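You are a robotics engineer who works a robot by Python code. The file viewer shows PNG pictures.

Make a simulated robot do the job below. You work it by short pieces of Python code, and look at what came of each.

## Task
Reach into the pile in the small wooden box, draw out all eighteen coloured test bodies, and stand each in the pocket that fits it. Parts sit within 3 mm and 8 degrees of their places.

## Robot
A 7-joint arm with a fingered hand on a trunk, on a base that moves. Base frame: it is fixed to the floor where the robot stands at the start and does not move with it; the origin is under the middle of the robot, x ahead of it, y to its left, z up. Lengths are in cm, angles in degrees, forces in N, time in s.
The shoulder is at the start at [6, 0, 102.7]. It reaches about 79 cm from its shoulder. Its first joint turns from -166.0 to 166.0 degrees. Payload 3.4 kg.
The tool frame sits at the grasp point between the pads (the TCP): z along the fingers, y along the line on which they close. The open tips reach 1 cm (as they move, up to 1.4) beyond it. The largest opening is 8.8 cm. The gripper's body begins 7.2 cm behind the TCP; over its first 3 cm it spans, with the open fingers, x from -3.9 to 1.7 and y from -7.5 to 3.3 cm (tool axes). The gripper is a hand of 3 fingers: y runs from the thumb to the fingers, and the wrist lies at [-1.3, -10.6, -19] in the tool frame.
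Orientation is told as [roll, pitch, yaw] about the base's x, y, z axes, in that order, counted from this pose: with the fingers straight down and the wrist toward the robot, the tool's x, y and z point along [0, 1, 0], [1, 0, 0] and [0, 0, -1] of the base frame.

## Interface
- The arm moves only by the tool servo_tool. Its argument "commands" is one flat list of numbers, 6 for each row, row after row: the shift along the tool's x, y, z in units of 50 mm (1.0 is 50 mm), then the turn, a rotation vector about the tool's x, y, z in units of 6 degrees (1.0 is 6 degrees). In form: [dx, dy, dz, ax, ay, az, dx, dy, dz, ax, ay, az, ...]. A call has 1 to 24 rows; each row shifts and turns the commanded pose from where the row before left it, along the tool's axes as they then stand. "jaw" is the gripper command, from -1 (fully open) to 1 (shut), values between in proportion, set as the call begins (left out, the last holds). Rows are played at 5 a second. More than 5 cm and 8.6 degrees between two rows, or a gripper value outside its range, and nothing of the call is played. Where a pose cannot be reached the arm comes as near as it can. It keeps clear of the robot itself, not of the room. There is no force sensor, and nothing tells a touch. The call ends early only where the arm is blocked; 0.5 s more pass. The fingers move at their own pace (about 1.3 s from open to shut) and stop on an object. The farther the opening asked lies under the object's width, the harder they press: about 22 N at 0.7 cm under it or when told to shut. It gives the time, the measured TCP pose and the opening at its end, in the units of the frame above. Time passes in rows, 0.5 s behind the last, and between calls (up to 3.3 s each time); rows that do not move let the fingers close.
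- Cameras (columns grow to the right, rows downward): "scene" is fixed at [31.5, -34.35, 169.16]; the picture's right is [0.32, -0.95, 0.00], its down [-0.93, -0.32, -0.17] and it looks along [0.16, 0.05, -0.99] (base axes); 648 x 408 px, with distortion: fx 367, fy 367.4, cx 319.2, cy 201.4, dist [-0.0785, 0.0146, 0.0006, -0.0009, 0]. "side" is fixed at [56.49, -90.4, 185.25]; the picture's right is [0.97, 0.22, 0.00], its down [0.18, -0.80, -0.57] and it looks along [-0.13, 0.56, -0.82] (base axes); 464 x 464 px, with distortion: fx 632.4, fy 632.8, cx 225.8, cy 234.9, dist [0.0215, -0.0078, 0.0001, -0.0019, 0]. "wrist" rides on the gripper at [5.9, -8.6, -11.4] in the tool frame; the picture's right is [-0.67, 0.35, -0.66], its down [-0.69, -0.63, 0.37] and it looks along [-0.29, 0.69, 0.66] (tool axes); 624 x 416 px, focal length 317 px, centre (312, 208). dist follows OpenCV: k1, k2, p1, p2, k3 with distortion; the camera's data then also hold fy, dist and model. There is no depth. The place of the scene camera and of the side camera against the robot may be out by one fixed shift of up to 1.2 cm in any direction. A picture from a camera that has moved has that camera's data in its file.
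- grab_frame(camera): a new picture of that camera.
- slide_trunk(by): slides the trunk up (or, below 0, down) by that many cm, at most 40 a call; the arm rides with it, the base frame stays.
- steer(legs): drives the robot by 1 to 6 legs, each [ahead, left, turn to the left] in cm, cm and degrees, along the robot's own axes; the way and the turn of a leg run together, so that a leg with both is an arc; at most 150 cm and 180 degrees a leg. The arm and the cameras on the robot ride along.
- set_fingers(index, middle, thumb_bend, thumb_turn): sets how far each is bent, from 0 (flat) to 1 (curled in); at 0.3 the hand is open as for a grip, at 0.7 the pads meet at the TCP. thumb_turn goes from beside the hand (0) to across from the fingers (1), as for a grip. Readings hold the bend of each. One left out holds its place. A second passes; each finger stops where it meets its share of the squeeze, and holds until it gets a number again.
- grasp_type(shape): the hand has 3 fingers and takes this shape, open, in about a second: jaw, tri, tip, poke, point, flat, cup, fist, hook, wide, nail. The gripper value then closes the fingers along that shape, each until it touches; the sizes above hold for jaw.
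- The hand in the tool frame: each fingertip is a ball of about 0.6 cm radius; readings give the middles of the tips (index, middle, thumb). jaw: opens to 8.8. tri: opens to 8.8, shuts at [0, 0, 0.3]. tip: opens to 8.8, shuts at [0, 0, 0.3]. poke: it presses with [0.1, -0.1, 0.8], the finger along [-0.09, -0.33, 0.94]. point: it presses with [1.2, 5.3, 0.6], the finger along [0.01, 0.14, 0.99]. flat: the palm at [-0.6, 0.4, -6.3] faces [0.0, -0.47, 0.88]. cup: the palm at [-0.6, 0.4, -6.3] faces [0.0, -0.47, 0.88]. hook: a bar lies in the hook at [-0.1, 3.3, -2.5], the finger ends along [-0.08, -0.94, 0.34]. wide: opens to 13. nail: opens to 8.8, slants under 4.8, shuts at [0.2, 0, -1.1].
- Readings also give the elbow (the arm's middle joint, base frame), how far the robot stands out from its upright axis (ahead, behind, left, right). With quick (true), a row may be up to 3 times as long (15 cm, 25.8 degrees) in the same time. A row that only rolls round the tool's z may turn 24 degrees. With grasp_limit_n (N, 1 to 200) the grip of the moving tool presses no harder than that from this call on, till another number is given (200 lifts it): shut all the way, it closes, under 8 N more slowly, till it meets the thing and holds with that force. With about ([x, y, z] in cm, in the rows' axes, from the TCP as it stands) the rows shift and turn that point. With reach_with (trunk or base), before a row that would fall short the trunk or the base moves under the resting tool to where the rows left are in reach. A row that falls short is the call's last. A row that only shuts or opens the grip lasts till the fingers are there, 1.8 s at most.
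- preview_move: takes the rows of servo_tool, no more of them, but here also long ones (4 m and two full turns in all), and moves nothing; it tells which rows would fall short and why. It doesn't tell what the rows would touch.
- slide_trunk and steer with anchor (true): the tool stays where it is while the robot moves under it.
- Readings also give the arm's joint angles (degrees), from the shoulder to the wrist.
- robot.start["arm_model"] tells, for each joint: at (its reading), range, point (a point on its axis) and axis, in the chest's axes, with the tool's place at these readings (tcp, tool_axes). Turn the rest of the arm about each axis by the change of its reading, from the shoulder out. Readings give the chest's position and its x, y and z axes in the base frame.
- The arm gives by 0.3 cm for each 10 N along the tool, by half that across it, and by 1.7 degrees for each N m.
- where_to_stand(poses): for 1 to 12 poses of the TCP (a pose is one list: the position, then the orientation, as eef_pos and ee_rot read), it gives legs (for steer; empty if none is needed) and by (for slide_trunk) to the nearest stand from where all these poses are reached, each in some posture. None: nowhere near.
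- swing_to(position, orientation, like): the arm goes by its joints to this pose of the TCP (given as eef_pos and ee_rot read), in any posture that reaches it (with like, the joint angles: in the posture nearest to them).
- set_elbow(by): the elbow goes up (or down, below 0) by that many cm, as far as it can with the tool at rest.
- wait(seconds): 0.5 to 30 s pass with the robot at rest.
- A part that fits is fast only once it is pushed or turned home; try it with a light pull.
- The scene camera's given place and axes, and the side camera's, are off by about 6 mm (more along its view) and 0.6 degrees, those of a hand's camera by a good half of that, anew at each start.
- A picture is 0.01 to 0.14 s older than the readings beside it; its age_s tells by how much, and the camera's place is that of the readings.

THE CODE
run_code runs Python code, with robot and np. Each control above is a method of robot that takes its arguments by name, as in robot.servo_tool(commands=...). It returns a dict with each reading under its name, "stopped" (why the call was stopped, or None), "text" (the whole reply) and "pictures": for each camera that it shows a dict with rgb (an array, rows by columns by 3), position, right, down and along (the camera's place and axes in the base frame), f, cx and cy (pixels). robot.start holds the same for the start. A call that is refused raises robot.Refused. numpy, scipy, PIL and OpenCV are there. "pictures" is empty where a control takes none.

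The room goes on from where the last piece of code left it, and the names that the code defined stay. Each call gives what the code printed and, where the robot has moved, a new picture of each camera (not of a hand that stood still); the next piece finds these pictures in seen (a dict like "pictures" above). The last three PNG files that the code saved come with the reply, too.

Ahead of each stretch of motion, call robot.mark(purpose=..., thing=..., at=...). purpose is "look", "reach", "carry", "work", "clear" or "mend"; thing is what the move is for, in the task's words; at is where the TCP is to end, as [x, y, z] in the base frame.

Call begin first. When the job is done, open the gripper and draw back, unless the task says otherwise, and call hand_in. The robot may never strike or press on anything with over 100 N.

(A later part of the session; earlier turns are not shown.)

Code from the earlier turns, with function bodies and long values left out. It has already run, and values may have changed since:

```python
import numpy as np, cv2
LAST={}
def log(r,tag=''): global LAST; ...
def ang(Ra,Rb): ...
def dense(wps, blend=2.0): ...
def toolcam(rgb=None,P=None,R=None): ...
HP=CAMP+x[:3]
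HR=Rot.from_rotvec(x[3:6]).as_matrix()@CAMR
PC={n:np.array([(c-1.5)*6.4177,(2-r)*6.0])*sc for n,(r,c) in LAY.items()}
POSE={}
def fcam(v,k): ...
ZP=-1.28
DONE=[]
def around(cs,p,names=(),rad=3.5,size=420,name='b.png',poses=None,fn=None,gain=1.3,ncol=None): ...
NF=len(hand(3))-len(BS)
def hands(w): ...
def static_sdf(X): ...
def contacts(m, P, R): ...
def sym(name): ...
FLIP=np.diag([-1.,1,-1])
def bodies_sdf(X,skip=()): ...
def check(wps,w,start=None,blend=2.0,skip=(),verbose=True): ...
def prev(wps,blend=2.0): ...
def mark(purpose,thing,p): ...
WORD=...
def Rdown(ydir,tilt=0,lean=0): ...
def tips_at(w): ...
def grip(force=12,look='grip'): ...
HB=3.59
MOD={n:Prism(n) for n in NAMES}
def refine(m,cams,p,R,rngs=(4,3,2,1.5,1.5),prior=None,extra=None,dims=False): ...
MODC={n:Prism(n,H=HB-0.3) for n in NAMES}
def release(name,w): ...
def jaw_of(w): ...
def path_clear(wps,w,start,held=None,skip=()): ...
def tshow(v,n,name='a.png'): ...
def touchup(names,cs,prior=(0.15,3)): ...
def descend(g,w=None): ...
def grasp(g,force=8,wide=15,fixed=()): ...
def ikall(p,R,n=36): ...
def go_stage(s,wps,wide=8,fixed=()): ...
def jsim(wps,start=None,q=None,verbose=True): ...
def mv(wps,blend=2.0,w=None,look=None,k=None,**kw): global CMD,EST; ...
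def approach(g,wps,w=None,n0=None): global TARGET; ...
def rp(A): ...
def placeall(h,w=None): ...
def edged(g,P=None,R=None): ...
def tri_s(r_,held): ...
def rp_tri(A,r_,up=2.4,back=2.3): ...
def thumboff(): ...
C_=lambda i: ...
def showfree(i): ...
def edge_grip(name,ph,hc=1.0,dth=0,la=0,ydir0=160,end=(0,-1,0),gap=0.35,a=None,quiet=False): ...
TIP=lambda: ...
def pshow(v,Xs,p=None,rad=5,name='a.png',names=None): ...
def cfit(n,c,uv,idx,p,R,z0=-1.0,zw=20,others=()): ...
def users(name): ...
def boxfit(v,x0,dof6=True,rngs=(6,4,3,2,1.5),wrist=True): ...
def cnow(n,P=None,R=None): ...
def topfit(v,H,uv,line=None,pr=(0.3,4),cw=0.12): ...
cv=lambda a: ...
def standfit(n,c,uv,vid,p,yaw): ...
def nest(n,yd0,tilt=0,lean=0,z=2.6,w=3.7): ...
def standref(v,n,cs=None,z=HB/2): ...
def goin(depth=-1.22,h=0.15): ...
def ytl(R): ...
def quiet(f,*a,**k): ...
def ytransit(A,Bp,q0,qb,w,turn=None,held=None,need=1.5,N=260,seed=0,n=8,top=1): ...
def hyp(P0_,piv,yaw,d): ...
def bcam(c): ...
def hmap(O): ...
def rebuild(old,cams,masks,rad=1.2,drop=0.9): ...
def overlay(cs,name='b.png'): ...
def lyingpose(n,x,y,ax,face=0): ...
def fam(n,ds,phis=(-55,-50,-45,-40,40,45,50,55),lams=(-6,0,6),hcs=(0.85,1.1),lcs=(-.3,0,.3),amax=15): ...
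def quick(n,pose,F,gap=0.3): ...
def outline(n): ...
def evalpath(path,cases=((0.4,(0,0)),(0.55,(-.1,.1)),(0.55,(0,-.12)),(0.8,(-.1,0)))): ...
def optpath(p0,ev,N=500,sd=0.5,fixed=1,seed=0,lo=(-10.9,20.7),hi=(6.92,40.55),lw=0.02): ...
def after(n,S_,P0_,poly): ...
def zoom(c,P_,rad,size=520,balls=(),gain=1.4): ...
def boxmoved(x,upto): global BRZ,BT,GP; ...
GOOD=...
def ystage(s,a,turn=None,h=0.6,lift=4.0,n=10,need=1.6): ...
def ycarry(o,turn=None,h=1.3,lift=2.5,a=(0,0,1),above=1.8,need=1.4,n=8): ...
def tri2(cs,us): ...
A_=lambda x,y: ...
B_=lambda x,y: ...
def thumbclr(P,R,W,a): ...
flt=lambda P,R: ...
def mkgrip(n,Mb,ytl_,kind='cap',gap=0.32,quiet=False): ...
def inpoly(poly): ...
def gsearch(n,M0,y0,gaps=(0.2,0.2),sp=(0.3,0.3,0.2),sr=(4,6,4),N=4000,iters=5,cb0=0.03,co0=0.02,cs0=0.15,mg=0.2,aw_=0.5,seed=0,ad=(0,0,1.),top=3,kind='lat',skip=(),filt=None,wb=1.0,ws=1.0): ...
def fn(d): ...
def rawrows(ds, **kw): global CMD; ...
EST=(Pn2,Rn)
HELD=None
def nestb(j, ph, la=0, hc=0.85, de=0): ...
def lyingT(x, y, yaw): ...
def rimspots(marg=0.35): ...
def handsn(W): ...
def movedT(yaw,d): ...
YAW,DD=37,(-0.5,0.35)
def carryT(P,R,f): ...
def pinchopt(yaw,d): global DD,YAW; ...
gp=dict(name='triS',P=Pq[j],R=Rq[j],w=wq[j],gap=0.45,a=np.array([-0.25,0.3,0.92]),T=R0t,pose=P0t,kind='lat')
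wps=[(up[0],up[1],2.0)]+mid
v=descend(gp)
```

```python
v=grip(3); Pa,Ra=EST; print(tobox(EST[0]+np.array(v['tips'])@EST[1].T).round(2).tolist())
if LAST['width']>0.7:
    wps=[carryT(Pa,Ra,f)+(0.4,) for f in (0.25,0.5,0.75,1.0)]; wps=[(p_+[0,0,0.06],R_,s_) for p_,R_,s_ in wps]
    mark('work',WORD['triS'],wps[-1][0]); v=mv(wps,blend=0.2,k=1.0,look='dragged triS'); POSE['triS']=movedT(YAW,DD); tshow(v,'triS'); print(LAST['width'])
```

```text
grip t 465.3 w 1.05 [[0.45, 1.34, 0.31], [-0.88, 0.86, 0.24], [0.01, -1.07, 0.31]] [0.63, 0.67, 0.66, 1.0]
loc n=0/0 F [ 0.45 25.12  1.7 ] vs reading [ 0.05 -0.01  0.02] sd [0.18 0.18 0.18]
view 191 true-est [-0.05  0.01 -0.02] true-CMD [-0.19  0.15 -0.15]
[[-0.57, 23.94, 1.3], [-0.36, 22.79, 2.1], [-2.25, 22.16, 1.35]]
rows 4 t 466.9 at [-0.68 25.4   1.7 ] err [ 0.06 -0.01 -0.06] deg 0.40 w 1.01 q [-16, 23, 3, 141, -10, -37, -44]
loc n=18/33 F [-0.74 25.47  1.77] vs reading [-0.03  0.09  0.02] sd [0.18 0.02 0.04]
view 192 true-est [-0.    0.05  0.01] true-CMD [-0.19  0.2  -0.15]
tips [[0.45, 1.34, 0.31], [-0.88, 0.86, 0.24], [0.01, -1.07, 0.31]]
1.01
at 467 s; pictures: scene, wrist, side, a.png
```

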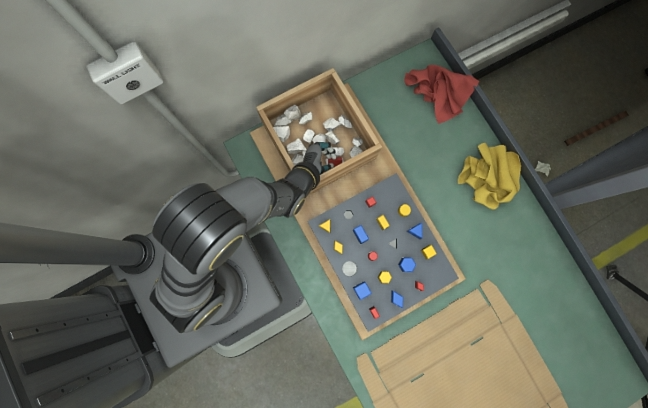

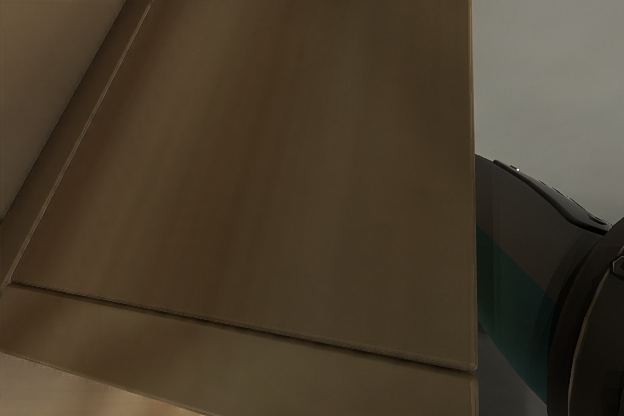

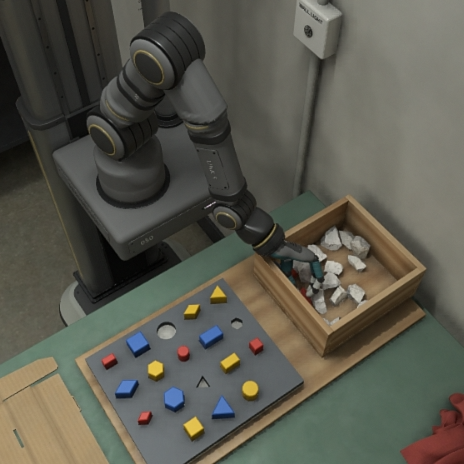

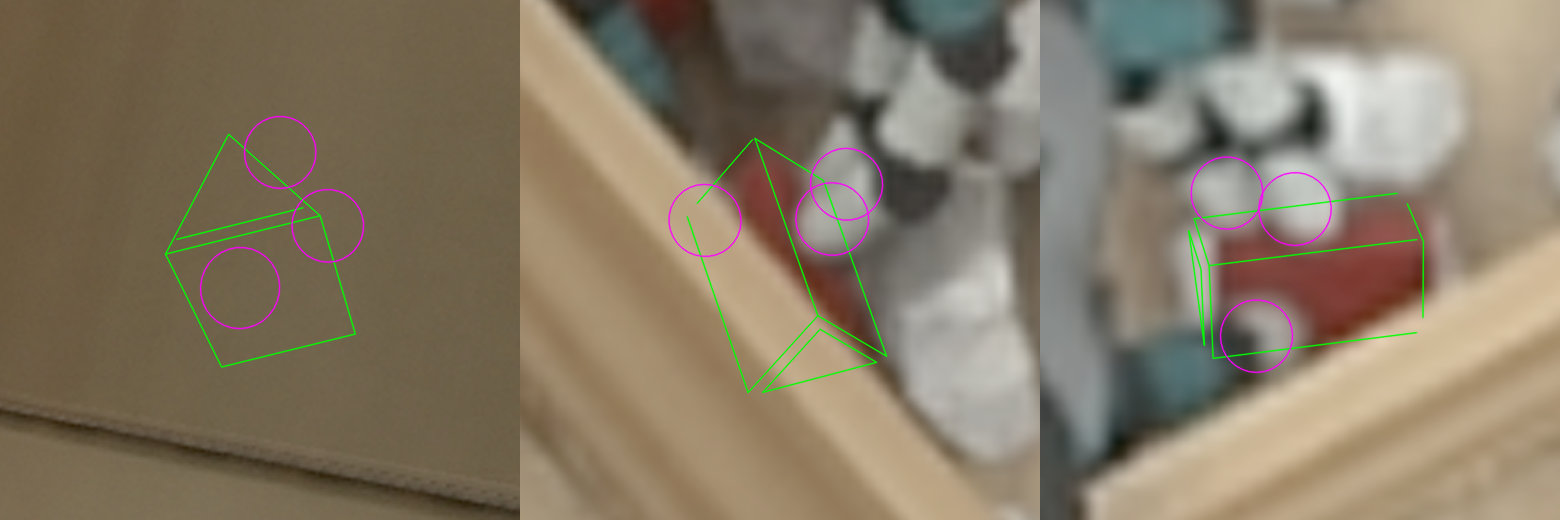

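```python
gg=gsearchn('triS',tobox(POSE['triS'][0]),[-22,-12,-2],gaps=(0.35,0.35),top=2,ad=(0,0.15,1),kind='cap',cs0=0.3,co0=0.05,sr=(4,8,5),mg=0.22); g=gg[0]; W=g['W']
q=np.array(LAST['joint angles']); up=(EST[0]+[-0.3,1.1,2.2],EST[1]); pre=(g['P']+g['a']*2.8,g['R']); check([(up[0],up[1],1.5)],1.8)
mid=ytransit(up,pre,q,np.array([-28,30,8,118,105,-45,-65.]),W,n=8,need=0.9,N=300); check(mid,W,start=up); jsim([(up[0],up[1],1.5)]+mid); prev([(up[0],up[1],1.5)]+mid); print(np.array([np.r_[p_[0],ytl(p_[1])] for p_ in mid]).round(1))
```

```text
s-5.3 ytl [-21.  -9.  -2.] w3.23 ang [1. 1. 1.] 8 clr [0.31 2.25 0.04 0.14] tips [[0.99, 22.79, 1.1], [0.57, 21.46, 1.33], [-3.98, 24.15, 1.04]] [-26, 29, 8, 118, 106, -41, -66]
s-5.4 ytl [-21. -11.  -1.] w3.24 ang [1. 1. 1.] 10 clr [0.37 2.26 0.05 0.14] tips [[0.99, 22.78, 1.1], [0.57, 21.46, 1.38], [-3.96, 24.2, 1.09]] [-28, 30, 7, 116, 109, -43, -69]
{'static': '0.44@0/15 s21', 'bodies': '0.18@0/15 s0', 'stones': '0.26@0/15 s0'}
ytransit cost 30 [ 0.4 -0.5  4.2  0.5 -0.9 23.2 -9.2 -0.3] zmax 4.9 [-24.  25.  11. 118. 110. -43. -72.]
{'static': '0.72@74/75 s12', 'bodies': '0.81@22/75 s2', 'stones': '2.46@0/75 s0'}
jsim step 29 travel [35, 14, 30, 25, 130, 40, 114] end [-37, 25, -3, 118, 116, -39, -75] margin 5 |q6|min 18 arm clr 2.0 elbow [-27.  19.  45.]
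every row is in reach
[[  0.7  26.7   4.6  36.  -19.   -8.3]
 [  2.2  26.8   4.8  24.1  -7.5 -10.6]
 [  3.2  26.8   4.9  14.5   0.8 -12.1]
 [  3.7  26.8   4.9   6.2   5.3 -12.3]
 [  3.6  26.6   4.8  -1.3   6.1 -11.2]
 [  2.9  26.4   4.6  -8.2   3.4  -8.8]
 [  1.8  26.1   4.4 -14.6  -2.   -5.5]
 [  0.4  25.8   4.2 -20.6  -8.8  -1.6]]
at 467 s; pictures: scene, wrist, side
```

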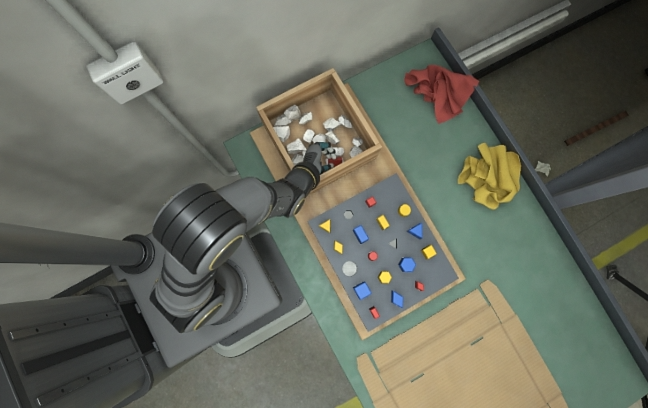

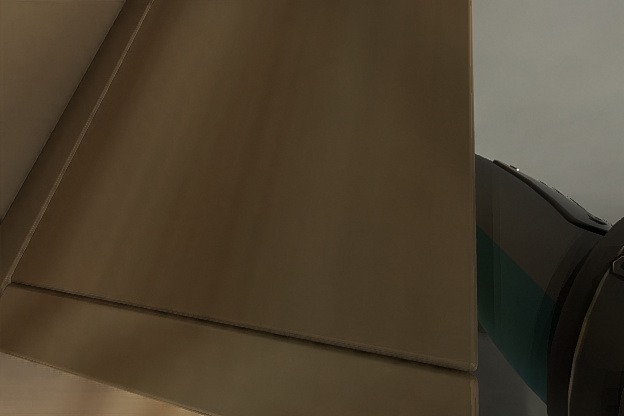

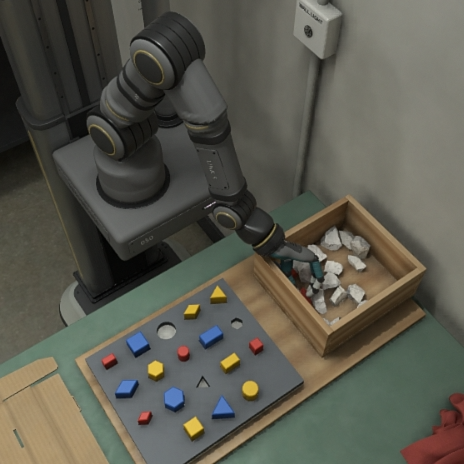

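```python
a_,b_=ytl(up[1]),ytl(pre[1]); best=[]
for dy in (0.3,0.8,1.3):
  for dz in (0.3,1.0):
    for dt in (-8,0,8):
      for dl in (-6,0,6):
        wp=[(up[0]+s_*(pre[0]-up[0])+np.sin(np.pi*s_)*np.array([0.5,dy,dz]),Rdown(*(a_+s_*(b_-a_)+np.sin(np.pi*s_)*np.array([0,dt,dl])))) for s_ in np.linspace(0,1,9)[1:]]
        c,_=path_clear(wp,W,up,None)
        if c.min()>0.6: st,Q=jsim([(up[0],up[1],1.5)]+wp,verbose=False); best.append((round(st,1),dy,dz,dt,dl,round(c.min(),2),np.abs(np.diff(Q,axis=0)).sum(0).round().tolist(),wp))
best.sort(key=lambda a:a[0]+2*a[1]+2*a[2])
for b in best[:5]: print(b[:7])
```

```text
(np.float64(12.7), 0.3, 0.3, 0, -6, np.float64(0.71), [34.0, 13.0, 22.0, 25.0, 125.0, 19.0, 31.0])
(np.float64(13.7), 0.3, 0.3, -8, -6, np.float64(0.72), [28.0, 12.0, 16.0, 25.0, 123.0, 12.0, 34.0])
(np.float64(12.7), 0.8, 0.3, 0, -6, np.float64(0.65), [36.0, 13.0, 22.0, 25.0, 125.0, 19.0, 31.0])
(np.float64(13.1), 0.3, 1.0, 0, -6, np.float64(0.72), [37.0, 14.0, 25.0, 25.0, 125.0, 21.0, 31.0])
(np.float64(12.8), 1.3, 0.3, 0, -6, np.float64(0.62), [38.0, 13.0, 23.0, 25.0, 125.0, 19.0, 31.0])
at 467 s; pictures: none, as the robot has not moved
```

```python
mid=best[0][7]; mark('clear',WORD['triS'],up[0]); log(robot.servo_tool(commands=[0.]*6,jaw=jaw_of(1.8))); mv([(EST[0]+[-0.1,0.15,1.0],EST[1],1.2),(up[0],up[1],2.0)],blend=0.8)
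mark('reach',WORD['triS'],g['P']); v=mv(mid,w=W,look='pre triS'); touchup(['triS'],[v['cam'],fcam(v,'scene')],prior=(0.4,8)); tshow(v,'triS')
```

```text
rows 2 t 469.1 at [-1.07 26.57  3.99] err [-0.04  0.    0.02] deg 0.53 w 1.72 q [-18, 17, 4, 142, -7, -33, -45]
rows 13 t 472.2 at [ 0.41 25.83  4.11] err [-0.01 -0.01 -0.05] deg 0.39 w 3.81 q [-32, 25, 2, 118, 114, -41, -74]
loc n=262/277 F [ 0.34 25.99  4.04] vs reading [-0.03  0.18 -0.14] sd [0.07 0.09 0.04]
view 193 true-est [-0.09  0.15 -0.11] true-CMD [-0.11  0.18 -0.13]
triS [ 0.13 -0.18  0.03] 7.5 [(93, 137), (103, 141)] zmin 0.41
tips [[0.47, 2.5, 0.35], [-1.03, 2.54, 0.33], [0.0, -2.65, 0.25]]
at 472 s; pictures: scene, wrist, side, a.png
```

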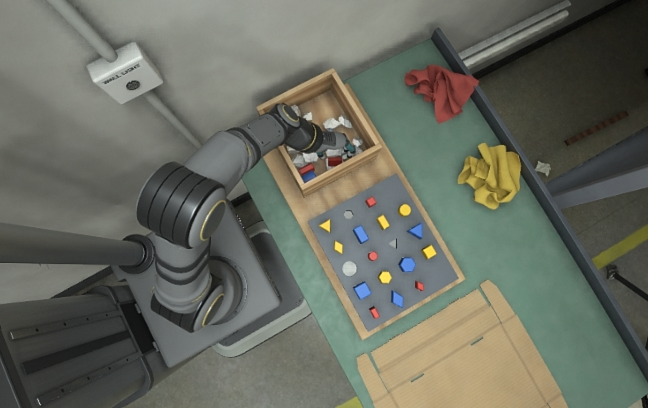

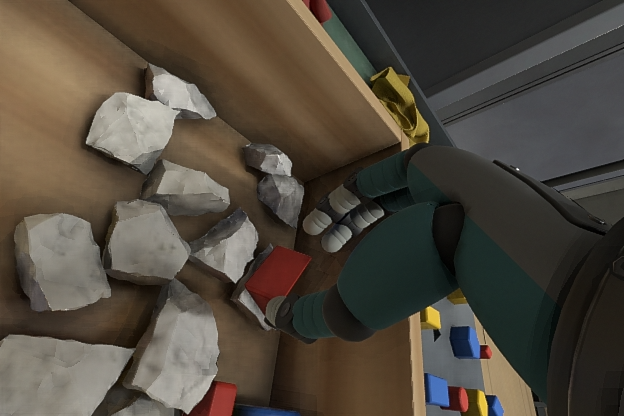

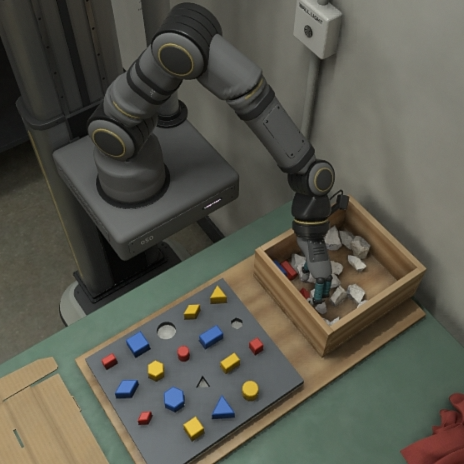

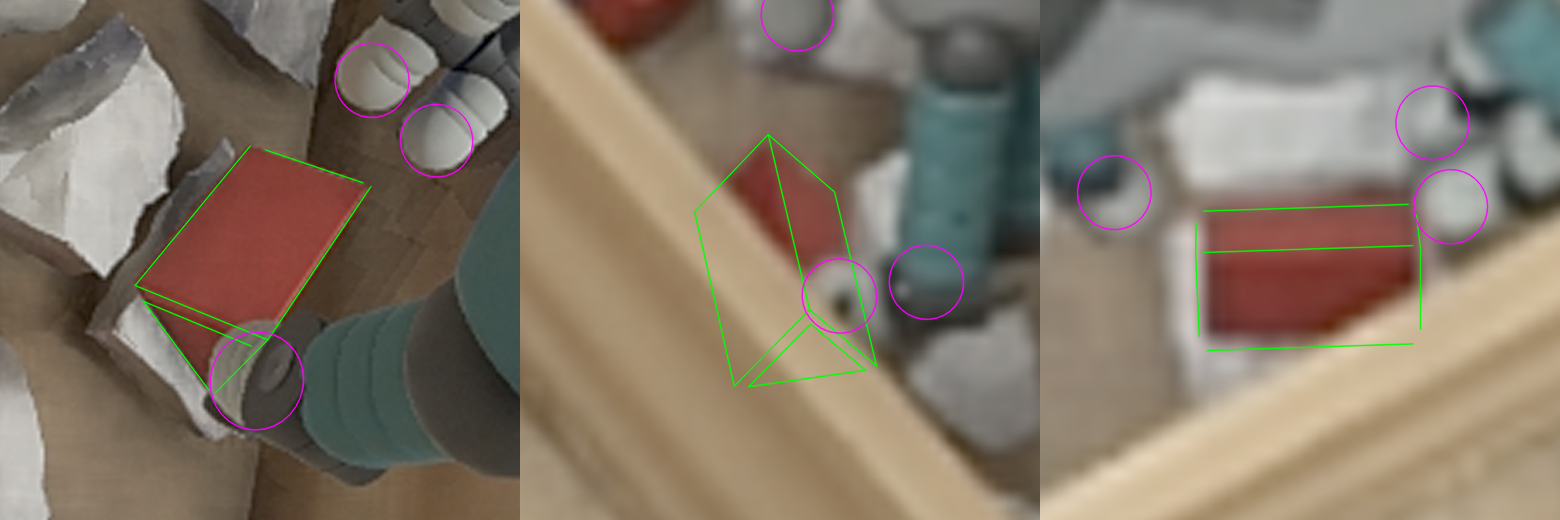

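```python
touchup(['triS'],[v['cam'],fcam(v,'scene'),fcam(v,'side')],prior=(0.3,5)); print(tobox(MODC['triS'].V@POSE['triS'][1].T+POSE['triS'][0]).round(2).tolist())
gg=gsearchn('triS',tobox(POSE['triS'][0]),[-27,-15,-2],gaps=(0.3,0.3),top=3,ad=(0,0.15,1),kind='cap',cs0=0.22,co0=0.05,sr=(4,8,5),mg=0.2)
for h_ in gg: print(h_['C'].round(2).tolist())
print(MOD['triS'].N[:3].round(2).tolist(),POSE['triS'][1][2].round(2))
around([v['cam']],POSE['triS'][0],['triS'],3.5,900,'a.png',gain=1.5,fn=lambda d:[d.ball(gg[0]['P']+gg[0]['R']@t,0.58) for t in tips_at(gg[0]['W'])])
```

```text
triS [ 0.01 -0.02 -0.02] 0.2 [(93, 137), (101, 141), (40, 202)] zmin 0.39
[[-2.43, 24.54, 0.53], [-3.5, 22.49, 0.39], [-3.13, 23.46, 2.46], [0.47, 23.01, 0.71], [-0.6, 20.96, 0.58], [-0.22, 21.93, 2.65]]
s-2.3 ytl [-29. -20.  -4.] w3.24 ang [1. 1. 1.] 4 clr [0.36 2.62 0.05 0.09] tips [[1.07, 22.31, 1.07], [0.5, 21.12, 1.58], [-3.6, 24.24, 0.91]] [-36, 37, 2, 106, 119, -55, -75]
s-2.4 ytl [-29. -18.  -4.] w3.24 ang [1. 1. 1.] 4 clr [0.25 2.6  0.06 0.09] tips [[1.06, 22.31, 1.09], [0.5, 21.1, 1.54], [-3.61, 24.23, 0.87]] [-35, 36, 3, 108, 116, -53, -72]
s-2.4 ytl [-29. -19.  -3.] w3.23 ang [0. 0. 0.] 5 clr [0.28 2.62 0.05 0.09] tips [[1.07, 22.31, 1.07], [0.5, 21.11, 1.56], [-3.6, 24.26, 0.96]] [-35, 37, 2, 107, 119, -54, -75]
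[[0.84, 0.34, -2.22], [-0.45, -0.24, -2.22], [0.37, 0.2, 2.22]]
[[0.83, 0.33, -2.22], [-0.47, -0.2, -2.22], [0.35, 0.24, 2.22]]
[[0.84, 0.34, -2.22], [-0.46, -0.22, -2.22], [0.39, 0.15, 2.22]]
[[0.0, 1.0, 0.0], [-0.87, -0.5, 0.0], [0.87, -0.5, 0.0]] [ 0.06 -1.   -0.06]
at 472 s; pictures: a.png
```

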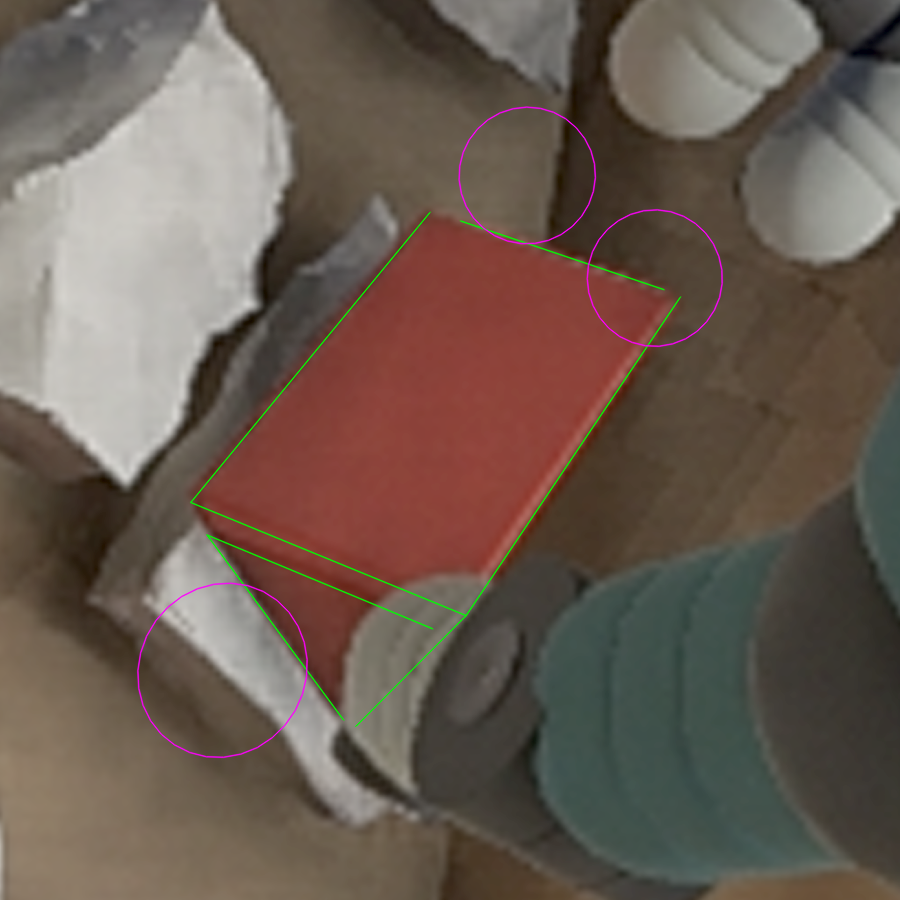

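```python
g=gg[0]; g['P']=g['P']+[0,0,0.06]; mark('reach',WORD['triS'],g['P'])
wps=[(g['P']+g['a']*1.5,g['R'],1.5),(g['P'],g['R'],1.0)]; check(wps,LAST['width'],skip=['triS'],blend=1); v=mv(wps,blend=1,look='at triS'); print('off plan',g['R'].T@(EST[0]-g['P']),'%.1f deg'%ang(EST[1],g['R']))
touchup(['triS'],[v['cam'],fcam(v,'scene')],prior=(0.2,3)); p_,R_=POSE['triS']; print(((EST[0]+np.array(v['tips'])@EST[1].T-p_)@R_).round(2).tolist()); cnow('triS'); tshow(v,'triS')
```

```text
{'static': '0.36@19/20 s12', 'bodies': '3.80@0/20 s68', 'stones': '0.11@19/20 s0'}
rows 4 t 473.6 at [ 0.73 25.3   1.35] err [ 0.08 -0.01 -0.06] deg 0.68 w 3.89 q [-35, 37, 3, 106, 118, -55, -75]
loc n=30/44 F [ 0.83 25.4   1.28] vs reading [ 0.15  0.1  -0.1 ] sd [0.14 0.16 0.02]
view 194 true-est [ 0.18  0.09 -0.14] true-CMD [ 0.14  0.15 -0.18]
off plan [0.2  0.11 0.08] 0.7 deg
triS [-0.   -0.03 -0.07] 2.3 [(41, 137), (75, 194)] zmin 0.37
[[1.05, 0.33, -2.61], [-0.33, -0.26, -2.67], [0.43, 0.23, 2.59]]
w 3.23 ang [10.  3.  3.] contacts [[2.9, 24.77, 0.97], [2.26, 23.61, 1.45], [-1.26, 26.4, 0.84]]
tips [[0.47, 2.5, 0.35], [-1.03, 2.54, 0.33], [-0.06, -2.71, 0.27]]
at 474 s; pictures: scene, wrist, side, a.png
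```

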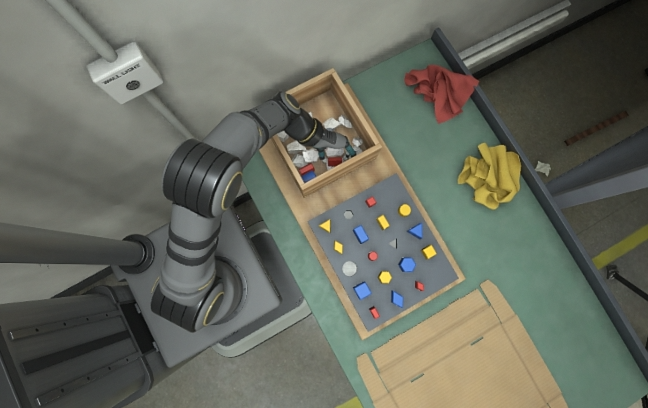

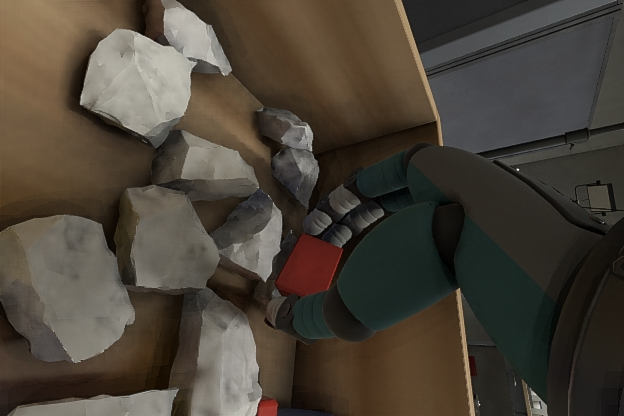

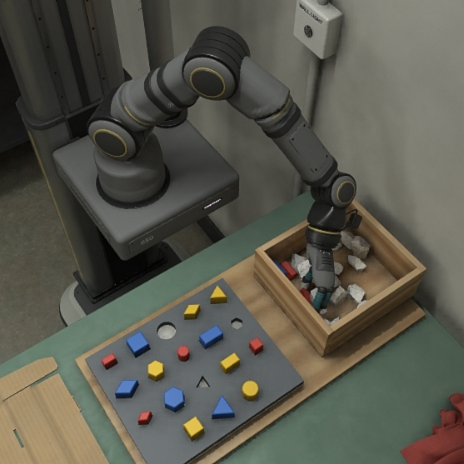

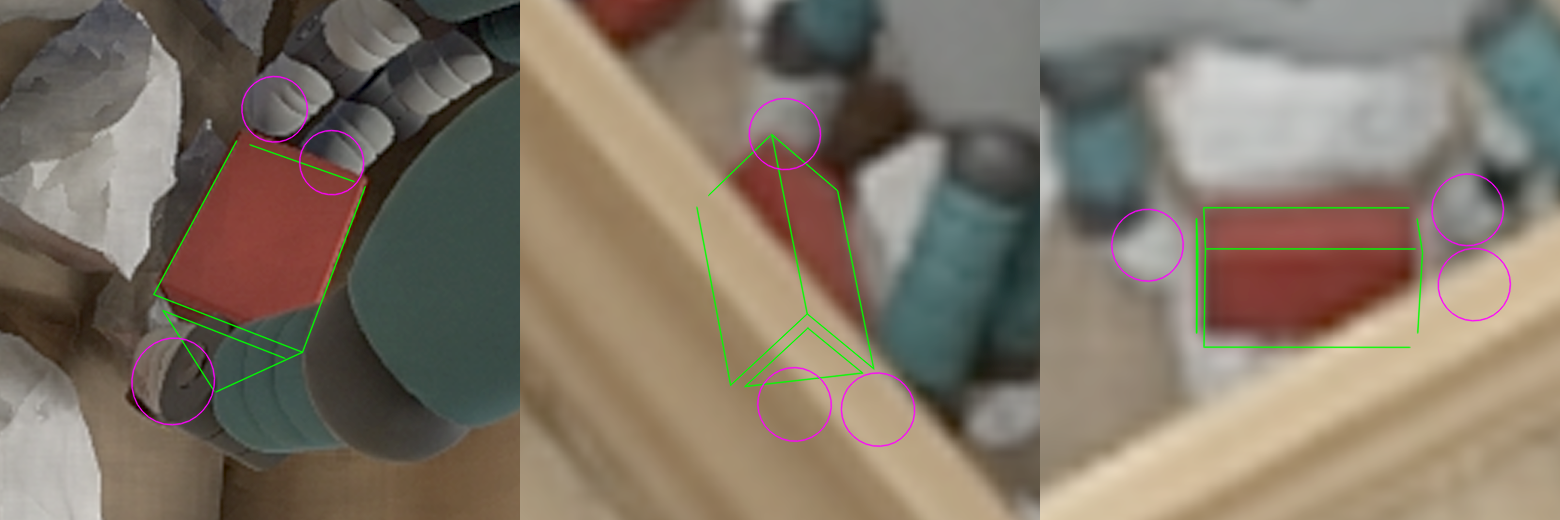

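```python
ct=toolcam(v['pics']['wrist']['rgb'],HP,HR); pf,Rf=v['F']; p_,R_=POSE['triS']
for pr in ((0.3,1.5),(0.3,4)):
    p1,R1,sc=refine(MOD['triS'],[ct],Rf.T@(p_-pf),Rf.T@R_,rngs=(5,4,3,2,1.5,1.2),prior=pr); print(p1-Rf.T@(p_-pf),'%.1f'%ang(R1,Rf.T@R_),sc,((np.array(v['tips'])-p1)@R1).round(2).tolist(),contacts(MODC['triS'],(-p1@R1)[None],R1.T[None])[2].round())
around([ct],p1,['triS'],3.2,800,'a.png',{'triS':(p1,R1)},lambda d:[d.ball(t,0.58) for t in v['tips']],1.6)
```

```text
[-0.03  0.3   0.09] 1.8 [(82, 137)] [[1.06, 0.32, -2.32], [-0.3, -0.3, -2.37], [0.52, 0.14, 2.89]] [[14.  2.  2.]]
[-0.03  0.3   0.11] 2.6 [(82, 137)] [[1.05, 0.33, -2.31], [-0.3, -0.32, -2.36], [0.54, 0.13, 2.9]] [[14.  1.  1.]]
at 474 s; pictures: a.png
```

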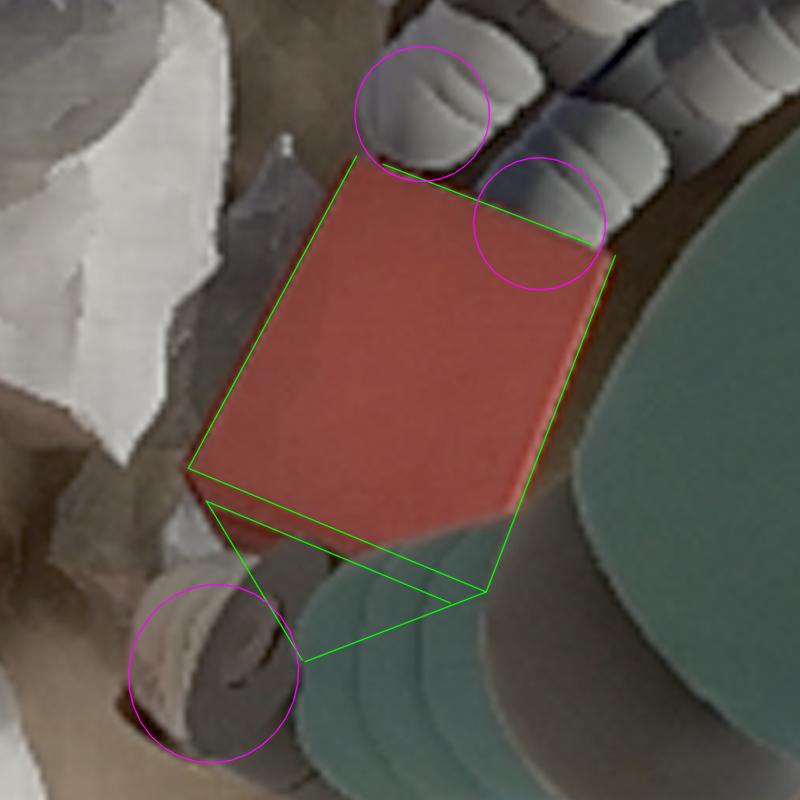

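```python
dx=-EST[1][:,0]*[1,1,0]; dx=dx/np.linalg.norm(dx)*0.17; mv([(EST[0]+dx+[0,0,0.03],EST[1],0.3)],k=1.0); g['T']=POSE['triS'][1]; v=grasp(g,6,wide=6,fixed=('scene','side'))
```

```text
rows 2 t 475.1 at [ 0.58 25.15  1.26] err [-0.17 -0.1  -0.05] deg 0.19 w 3.87 q [-35, 37, 3, 107, 118, -54, -75]
grip t 476.4 w 3.15 [[0.49, 1.87, 0.23], [-0.85, 1.98, 0.23], [-0.06, -2.5, 0.24]] [0.58, 0.58, 0.55, 1.0]
loc n=25/39 F [ 0.74 25.2   1.2 ] vs reading [ 0.2   0.2  -0.09] sd [0.15 0.16 0.02]
view 195 true-est [-0.01 -0.05 -0.11] true-CMD [ 0.14  0.1  -0.29]
inhand [-0.45 -0.13  0.13] shift [-0.04  0.01 -0.05] rot [ 0.11 -0.14 -0.58] [(64, 137), (69, 194), (26, 198)] gaps [-0.02 -0.   -0.04]
tips in body [[0.86, 0.42, -2.36], [-0.42, -0.13, -2.37], [0.33, 0.34, 2.33]] axis in tool [ 0.01 -1.   -0.04] tips [[0.49, 1.87, 0.23], [-0.85, 1.98, 0.23], [-0.06, -2.5, 0.24]]
at 476 s; pictures: scene, wrist, side, a.png
```

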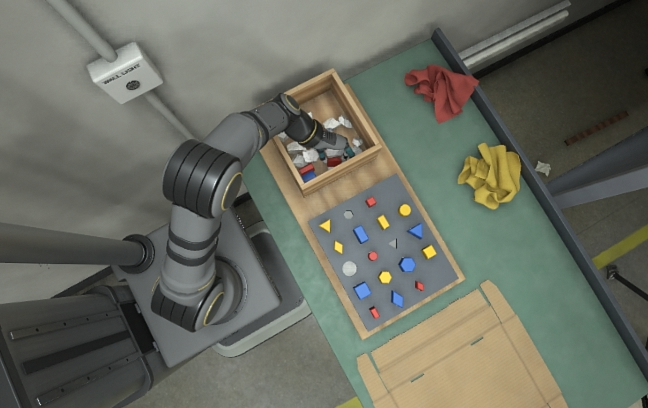

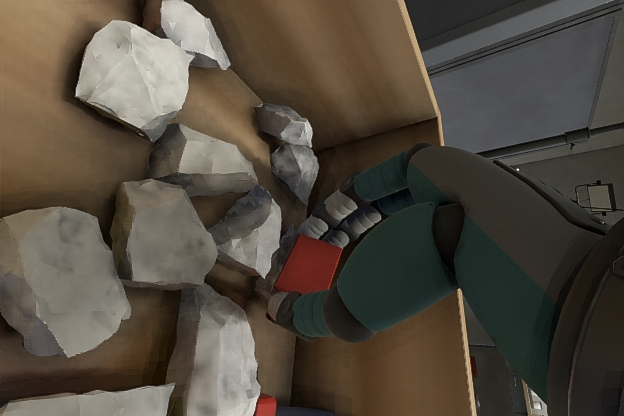

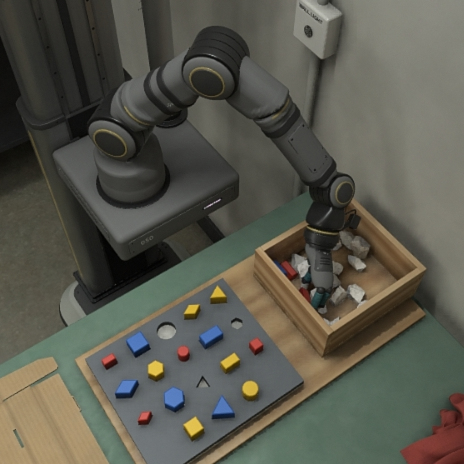

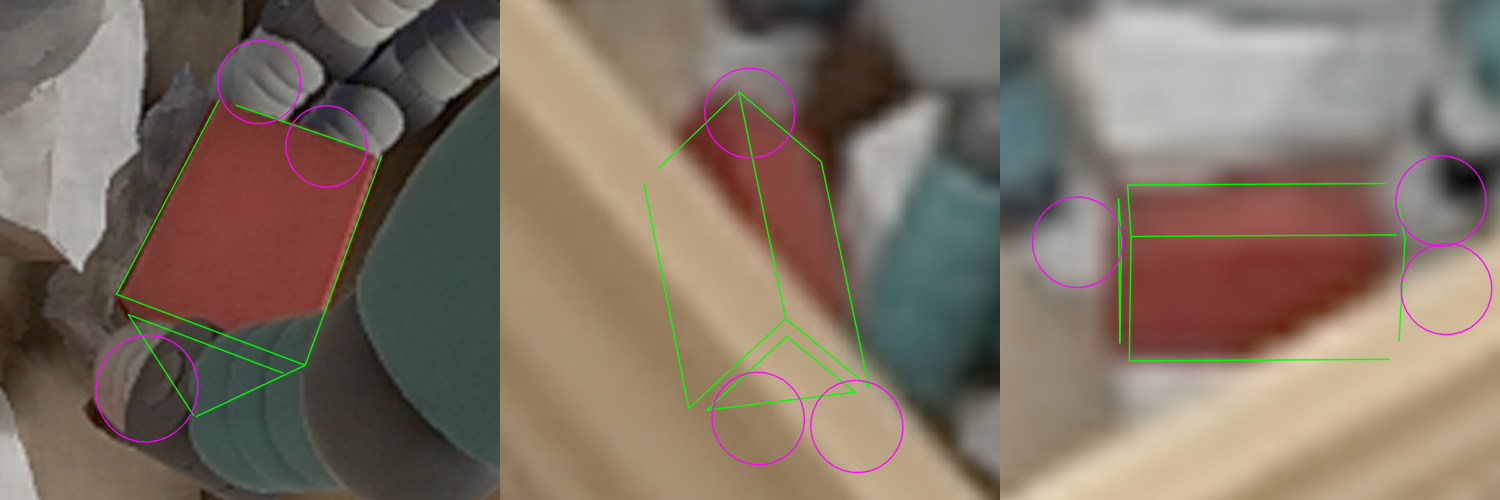

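```python
others=[n for n in POSE if n not in DONE]; m=MODC['triS']
def nestw(p,T,j,ph,la,hc=0.85,de=0):
    Pb,R,w,a,C,yy=nestb(j,ph,la,hc,de); return dict(name='triS',P=T@Pb+p,R=T@R,w=w,Pb=Pb,Rb=R,C=C,T=T,gap=0.55)
def clrn(P,R,w):
    Hs=handsn(np.array([w]))[0]; X=P+Hs[:,:3]@R.T; st=static_sdf(X)-Hs[:,3]; bd=bodies_sdf(X[None],others)[0]-Hs[:,3]; return 'near %.2f@%d far %.2f@%d bodies %.2f@%d'%(st[:NF+3].min(),st[:NF+3].argmin(),st[NF+3:].min(),NF+st[NF+3:].argmin(),bd.min(),bd.argmin())
for yw in (-145,-135):
  for mg_ in (0.6,):
    p,T=lyingT(9.8,-15.05+mg_,yw)
    for ph,la in ((-12,-6),(-10,-10),(-15,-5)):
        h_=nestw(p,T,1,ph,la); qs,cq=ikall(h_['P'],h_['R'],48); print(yw,mg_,ph,la,ytl(h_['R']).round(),'closed',clrn(h_['P'],h_['R'],h_['w']),'| open',clrn(h_['P'],h_['R'],h_['w']+1.1),qs[cq.argmin()].round())
    s=tri_s(dict(pose=(p,T)),HELD); Rb=min([T@F@Sy for F in(np.eye(3),FLIP) for Sy in sym('triS')],key=lambda A:ang(A@HELD[2].T,Rdown(yw+180,-20,0))); R=Rb@HELD[2].T; P=p-R@HELD[1]; qs,cq=ikall(P,R,48)
    print('  stage',ytl(R).round(),'tips z',(P+np.array(v['tips'])@R.T).round(2).tolist(),clrn(P+[0,0,.4],R,4.6),[(qs[i].round().tolist(),round(cq[i])) for i in np.argsort(cq)[:2]])
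for ph in (0,-12):
  Pb,Rn,w_,_,_,_=nestb(1,ph,-6)
  for k,Sy in enumerate(sym('triS')):
    Pp=Sy@Pb+np.r_[PC['triS'],ZP+HB/2]; Rp=Sy@Rn; qs,cq=ikall(Pp,Rp,48); print('place',ph,k,ytl(Rp).round(),clrn(Pp,Rp,2.4),[(qs[i].round().tolist(),round(cq[i])) for i in np.argsort(cq)[:2]])
```

```text
-145 0.6 -12 -6 [-122.   58.   64.] closed near 0.11@1 far 1.97@36 bodies 1.23@50 | open near 0.45@11 far 1.97@36 bodies 1.23@50 [ 46.  54.  -1. 101. 120.  46. -49.]
-145 0.6 -10 -10 [-126.   59.   63.] closed near 0.08@1 far 1.34@36 bodies 0.50@50 | open near 0.44@11 far 1.34@36 bodies 0.50@50 [ 43.  53.  -2. 104. 130.  46. -53.]
-145 0.6 -15 -5 [-117.   57.   61.] closed near 0.14@1 far 2.48@36 bodies 2.05@21 | open near 0.51@29 far 2.48@36 bodies 2.03@21 [ 47.  53.   1.  99. 115.  44. -47.]
  stage [ 35. -22.  -2.] tips z [[10.93, -12.59, 0.3], [11.74, -13.54, 0.81], [7.71, -15.59, 0.33]] near 0.04@28 far 3.80@68 bodies 3.80@71 [([34.0, 46.0, -4.0, 92.0, 79.0, 34.0, -145.0], 3), ([34.0, 46.0, -4.0, 92.0, -101.0, -34.0, 35.0], 3)]
-135 0.6 -12 -6 [-112.   58.   64.] closed near 0.16@1 far 2.27@28 bodies 2.67@21 | open near 0.51@1 far 2.27@28 bodies 2.64@21 [ 52.  58.   4.  92. 101.  47. -40.]
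-135 0.6 -10 -10 [-116.   59.   63.] closed near 0.13@1 far 2.31@28 bodies 2.27@21 | open near 0.50@11 far 2.31@28 bodies 2.24@21 [ 49.  56.   2.  96. 110.  47. -46.]
-135 0.6 -15 -5 [-107.   57.   61.] closed near 0.19@1 far 2.53@28 bodies 2.91@22 | open near 0.51@29 far 2.53@28 bodies 2.81@22 [ 46.  58.  -3.  90. 100.  51. -37.]
  stage [ 45. -22.  -2.] tips z [[10.59, -12.42, 0.3], [11.55, -13.22, 0.81], [7.94, -15.94, 0.33]] near 0.04@28 far 3.80@68 bodies 2.46@4 [([38.0, 48.0, -1.0, 87.0, 69.0, 41.0, -145.0], 1), ([38.0, 48.0, -1.0, 87.0, -111.0, -41.0, 35.0], 1)]
place 0 0 [150.   0.  -6.] near 0.33@30 far 3.80@68 bodies 1.56@6 [([23.0, 70.0, 12.0, 44.0, 0.0, 108.0, -163.0], 124), ([26.0, 71.0, 20.0, 44.0, -6.0, 108.0, -161.0], 132)]
place 0 1 [-90.   0.  -6.] near 0.33@30 far 3.80@68 bodies 0.53@3 [([-2.0, 38.0, -1.0, 104.0, -55.0, 56.0, 132.0], 0), ([-2.0, 38.0, -1.0, 104.0, 125.0, -56.0, -48.0], 0)]
place 0 2 [30.  0. -6.] near 0.33@30 far 3.80@68 bodies 1.08@14 [([27.0, 31.0, -4.0, 116.0, 82.0, 39.0, -129.0], 3), ([27.0, 31.0, -4.0, 116.0, -98.0, -39.0, 51.0], 3)]
place -12 0 [150. -12.  -6.] near 0.30@30 far 3.80@68 bodies 1.26@6 [([17.0, 68.0, -10.0, 49.0, -156.0, -106.0, -1.0], 114), ([13.0, 69.0, -18.0, 49.0, -150.0, -108.0, -3.0], 123)]
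place -12 1 [-90. -12.  -6.] near 0.30@30 far 3.80@68 bodies 0.61@3 [([-2.0, 44.0, -1.0, 93.0, -47.0, 66.0, 116.0], 0), ([-2.0, 44.0, -1.0, 93.0, 133.0, -66.0, -64.0], 0)]
place -12 2 [ 30. -12.  -6.] near 0.30@30 far 3.80@68 bodies 1.26@11 [([34.0, 28.0, 7.0, 124.0, 100.0, 27.0, -156.0], 5), ([34.0, 28.0, 7.0, 124.0, -80.0, -27.0, 24.0], 5)]
at 476 s; pictures: none, as the robot has not moved
```

```python
p,T=lyingT(9.8,-14.5,-135); Rb=min([T@F@Sy for F in(np.eye(3),FLIP) for Sy in sym('triS')],key=lambda A:ang(A@HELD[2].T,Rdown(45,-20,0))); R=Rb@HELD[2].T
s=dict(site=p[:2],pose=(p,Rb),P=p-R@HELD[1],R=R,q=np.array([38,48,-1,87,69,41,-145.])); STT=(p,T)
wps,qe=ystage(s,[0.0,0.3,0.95],turn=1,h=1.1,lift=3.0,n=14,need=1.8); print(np.array([np.r_[p_[0],ytl(p_[1])] for p_ in wps]).round(1)); print(len(dense([EST]+wps)[0]))
```

```text
ytransit cost 58 [  0.1  -0.4   0.3   7.6   7.4 -16.   19.   -0.5] zmax 11.5 [  26.   45.  -18.   88.   76.   50. -143.]
{'static': '0.30@0/90 s12', 'bodies': '1.82@73/90 s0', 'stones': '-0.04@0/90 s0', 'held': [0.9, 1.5, 1.5, 1.6, 2.4, 3.1, 2.8, 4.1, 7.2, 8.0, 7.2, 6.4, 3.4, 2.7, 2.3, 3.6, 2.0, 1.1]}
jsim step 14 travel [64, 49, 29, 54, 62, 108, 82] end [28, 48, -15, 87, 77, 48, -146] margin 25 |q6|min 2 arm clr 2.0 elbow [-20.   0.  38.]
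every row is in reach
[[  0.7  25.6   2.3 -28.6 -19.3  -3.8]
 [  0.7  26.1   4.1 -28.6 -19.3  -3.8]
 [  1.3  25.8   8.7 -15.7 -23.4   0.7]
 [  1.9  25.   10.3  -8.2 -27.1   4.8]
 [  2.5  23.8  11.1  -1.9 -30.4   8.5]
 [  3.1  22.3  11.5   3.7 -33.1  11.6]
 [  3.8  20.5  11.4   8.8 -35.3  14. ]
 [  4.5  18.2  11.1  13.6 -36.6  15.5]
 [  5.1  15.4  10.5  18.1 -37.2  16. ]
 [  5.8  12.2   9.8  22.5 -37.   15.7]
 [  6.4   8.6   9.   26.6 -36.   14.3]
 [  7.    4.6   8.1  30.6 -34.2  12.1]
 [  7.7   0.3   7.1  34.4 -31.9   9.2]
 [  8.3  -4.3   6.2  38.2 -29.    5.7]
 [  8.9  -9.2   5.2  41.8 -25.7   1.7]
 [  9.6 -14.1   4.2  45.3 -22.3  -2.4]
 [  9.6 -14.1   1.7  45.3 -22.3  -2.4]]
19
at 476 s; pictures: scene, wrist, side
```

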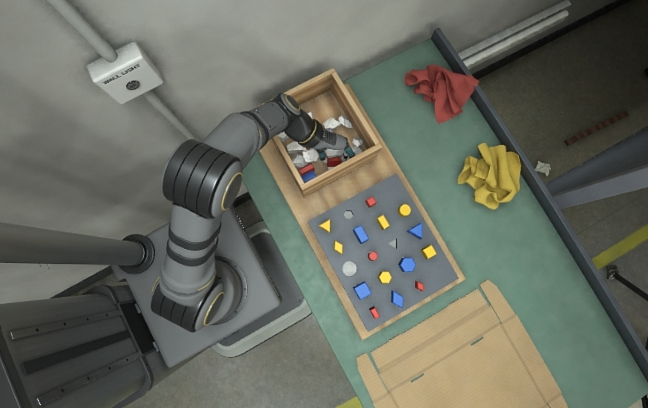

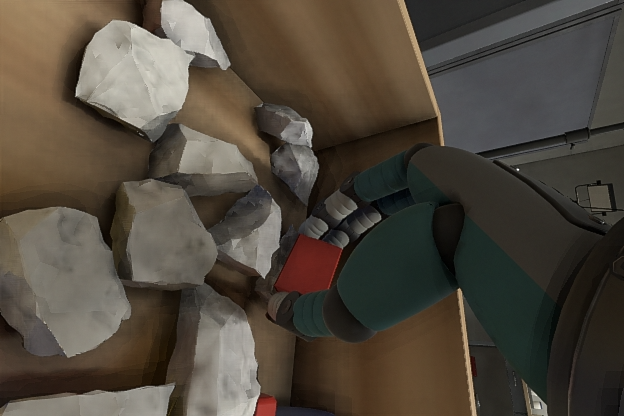

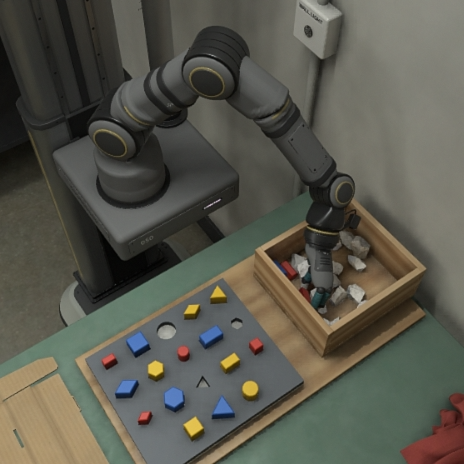

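```python
v=go_stage(s,wps,wide=8,fixed=('side','scene'))
```

```text
rows 18 t 481.3 at [  9.63 -13.99   1.96] err [0.07 0.09 0.23] deg 0.68 w 2.9 q [52, 48, 17, 88, 51, 34, -135]
loc n=136/136 F [  9.64 -14.18   2.03] vs reading [ 0.1  -0.2   0.06] sd [0.06 0.03 0.05]
view 196 true-est [ 0.08 -0.09  0.3 ] true-CMD [ 0.14 -0.05  0.19]
inhand [-0.54 -0.12  0.24] shift [-0.09  0.01  0.11] rot [-1.32 -1.52 -0.53] [(63, 137), (33, 112), (0, 194)] gaps [-0.03 -0.03 -0.04]
tips in body [[0.96, 0.38, -2.35], [-0.34, -0.14, -2.34], [0.5, 0.22, 2.34]] axis in tool [-0.   -1.   -0.02] tips [[0.49, 1.87, 0.23], [-0.95, 1.96, 0.25], [0.05, -2.5, 0.32]]
body at [  9.98 -14.67   2.01] lowest 1.29 up [-0.03 -1.   -0.01]
at 481 s; pictures: scene, wrist, side, a.png
```

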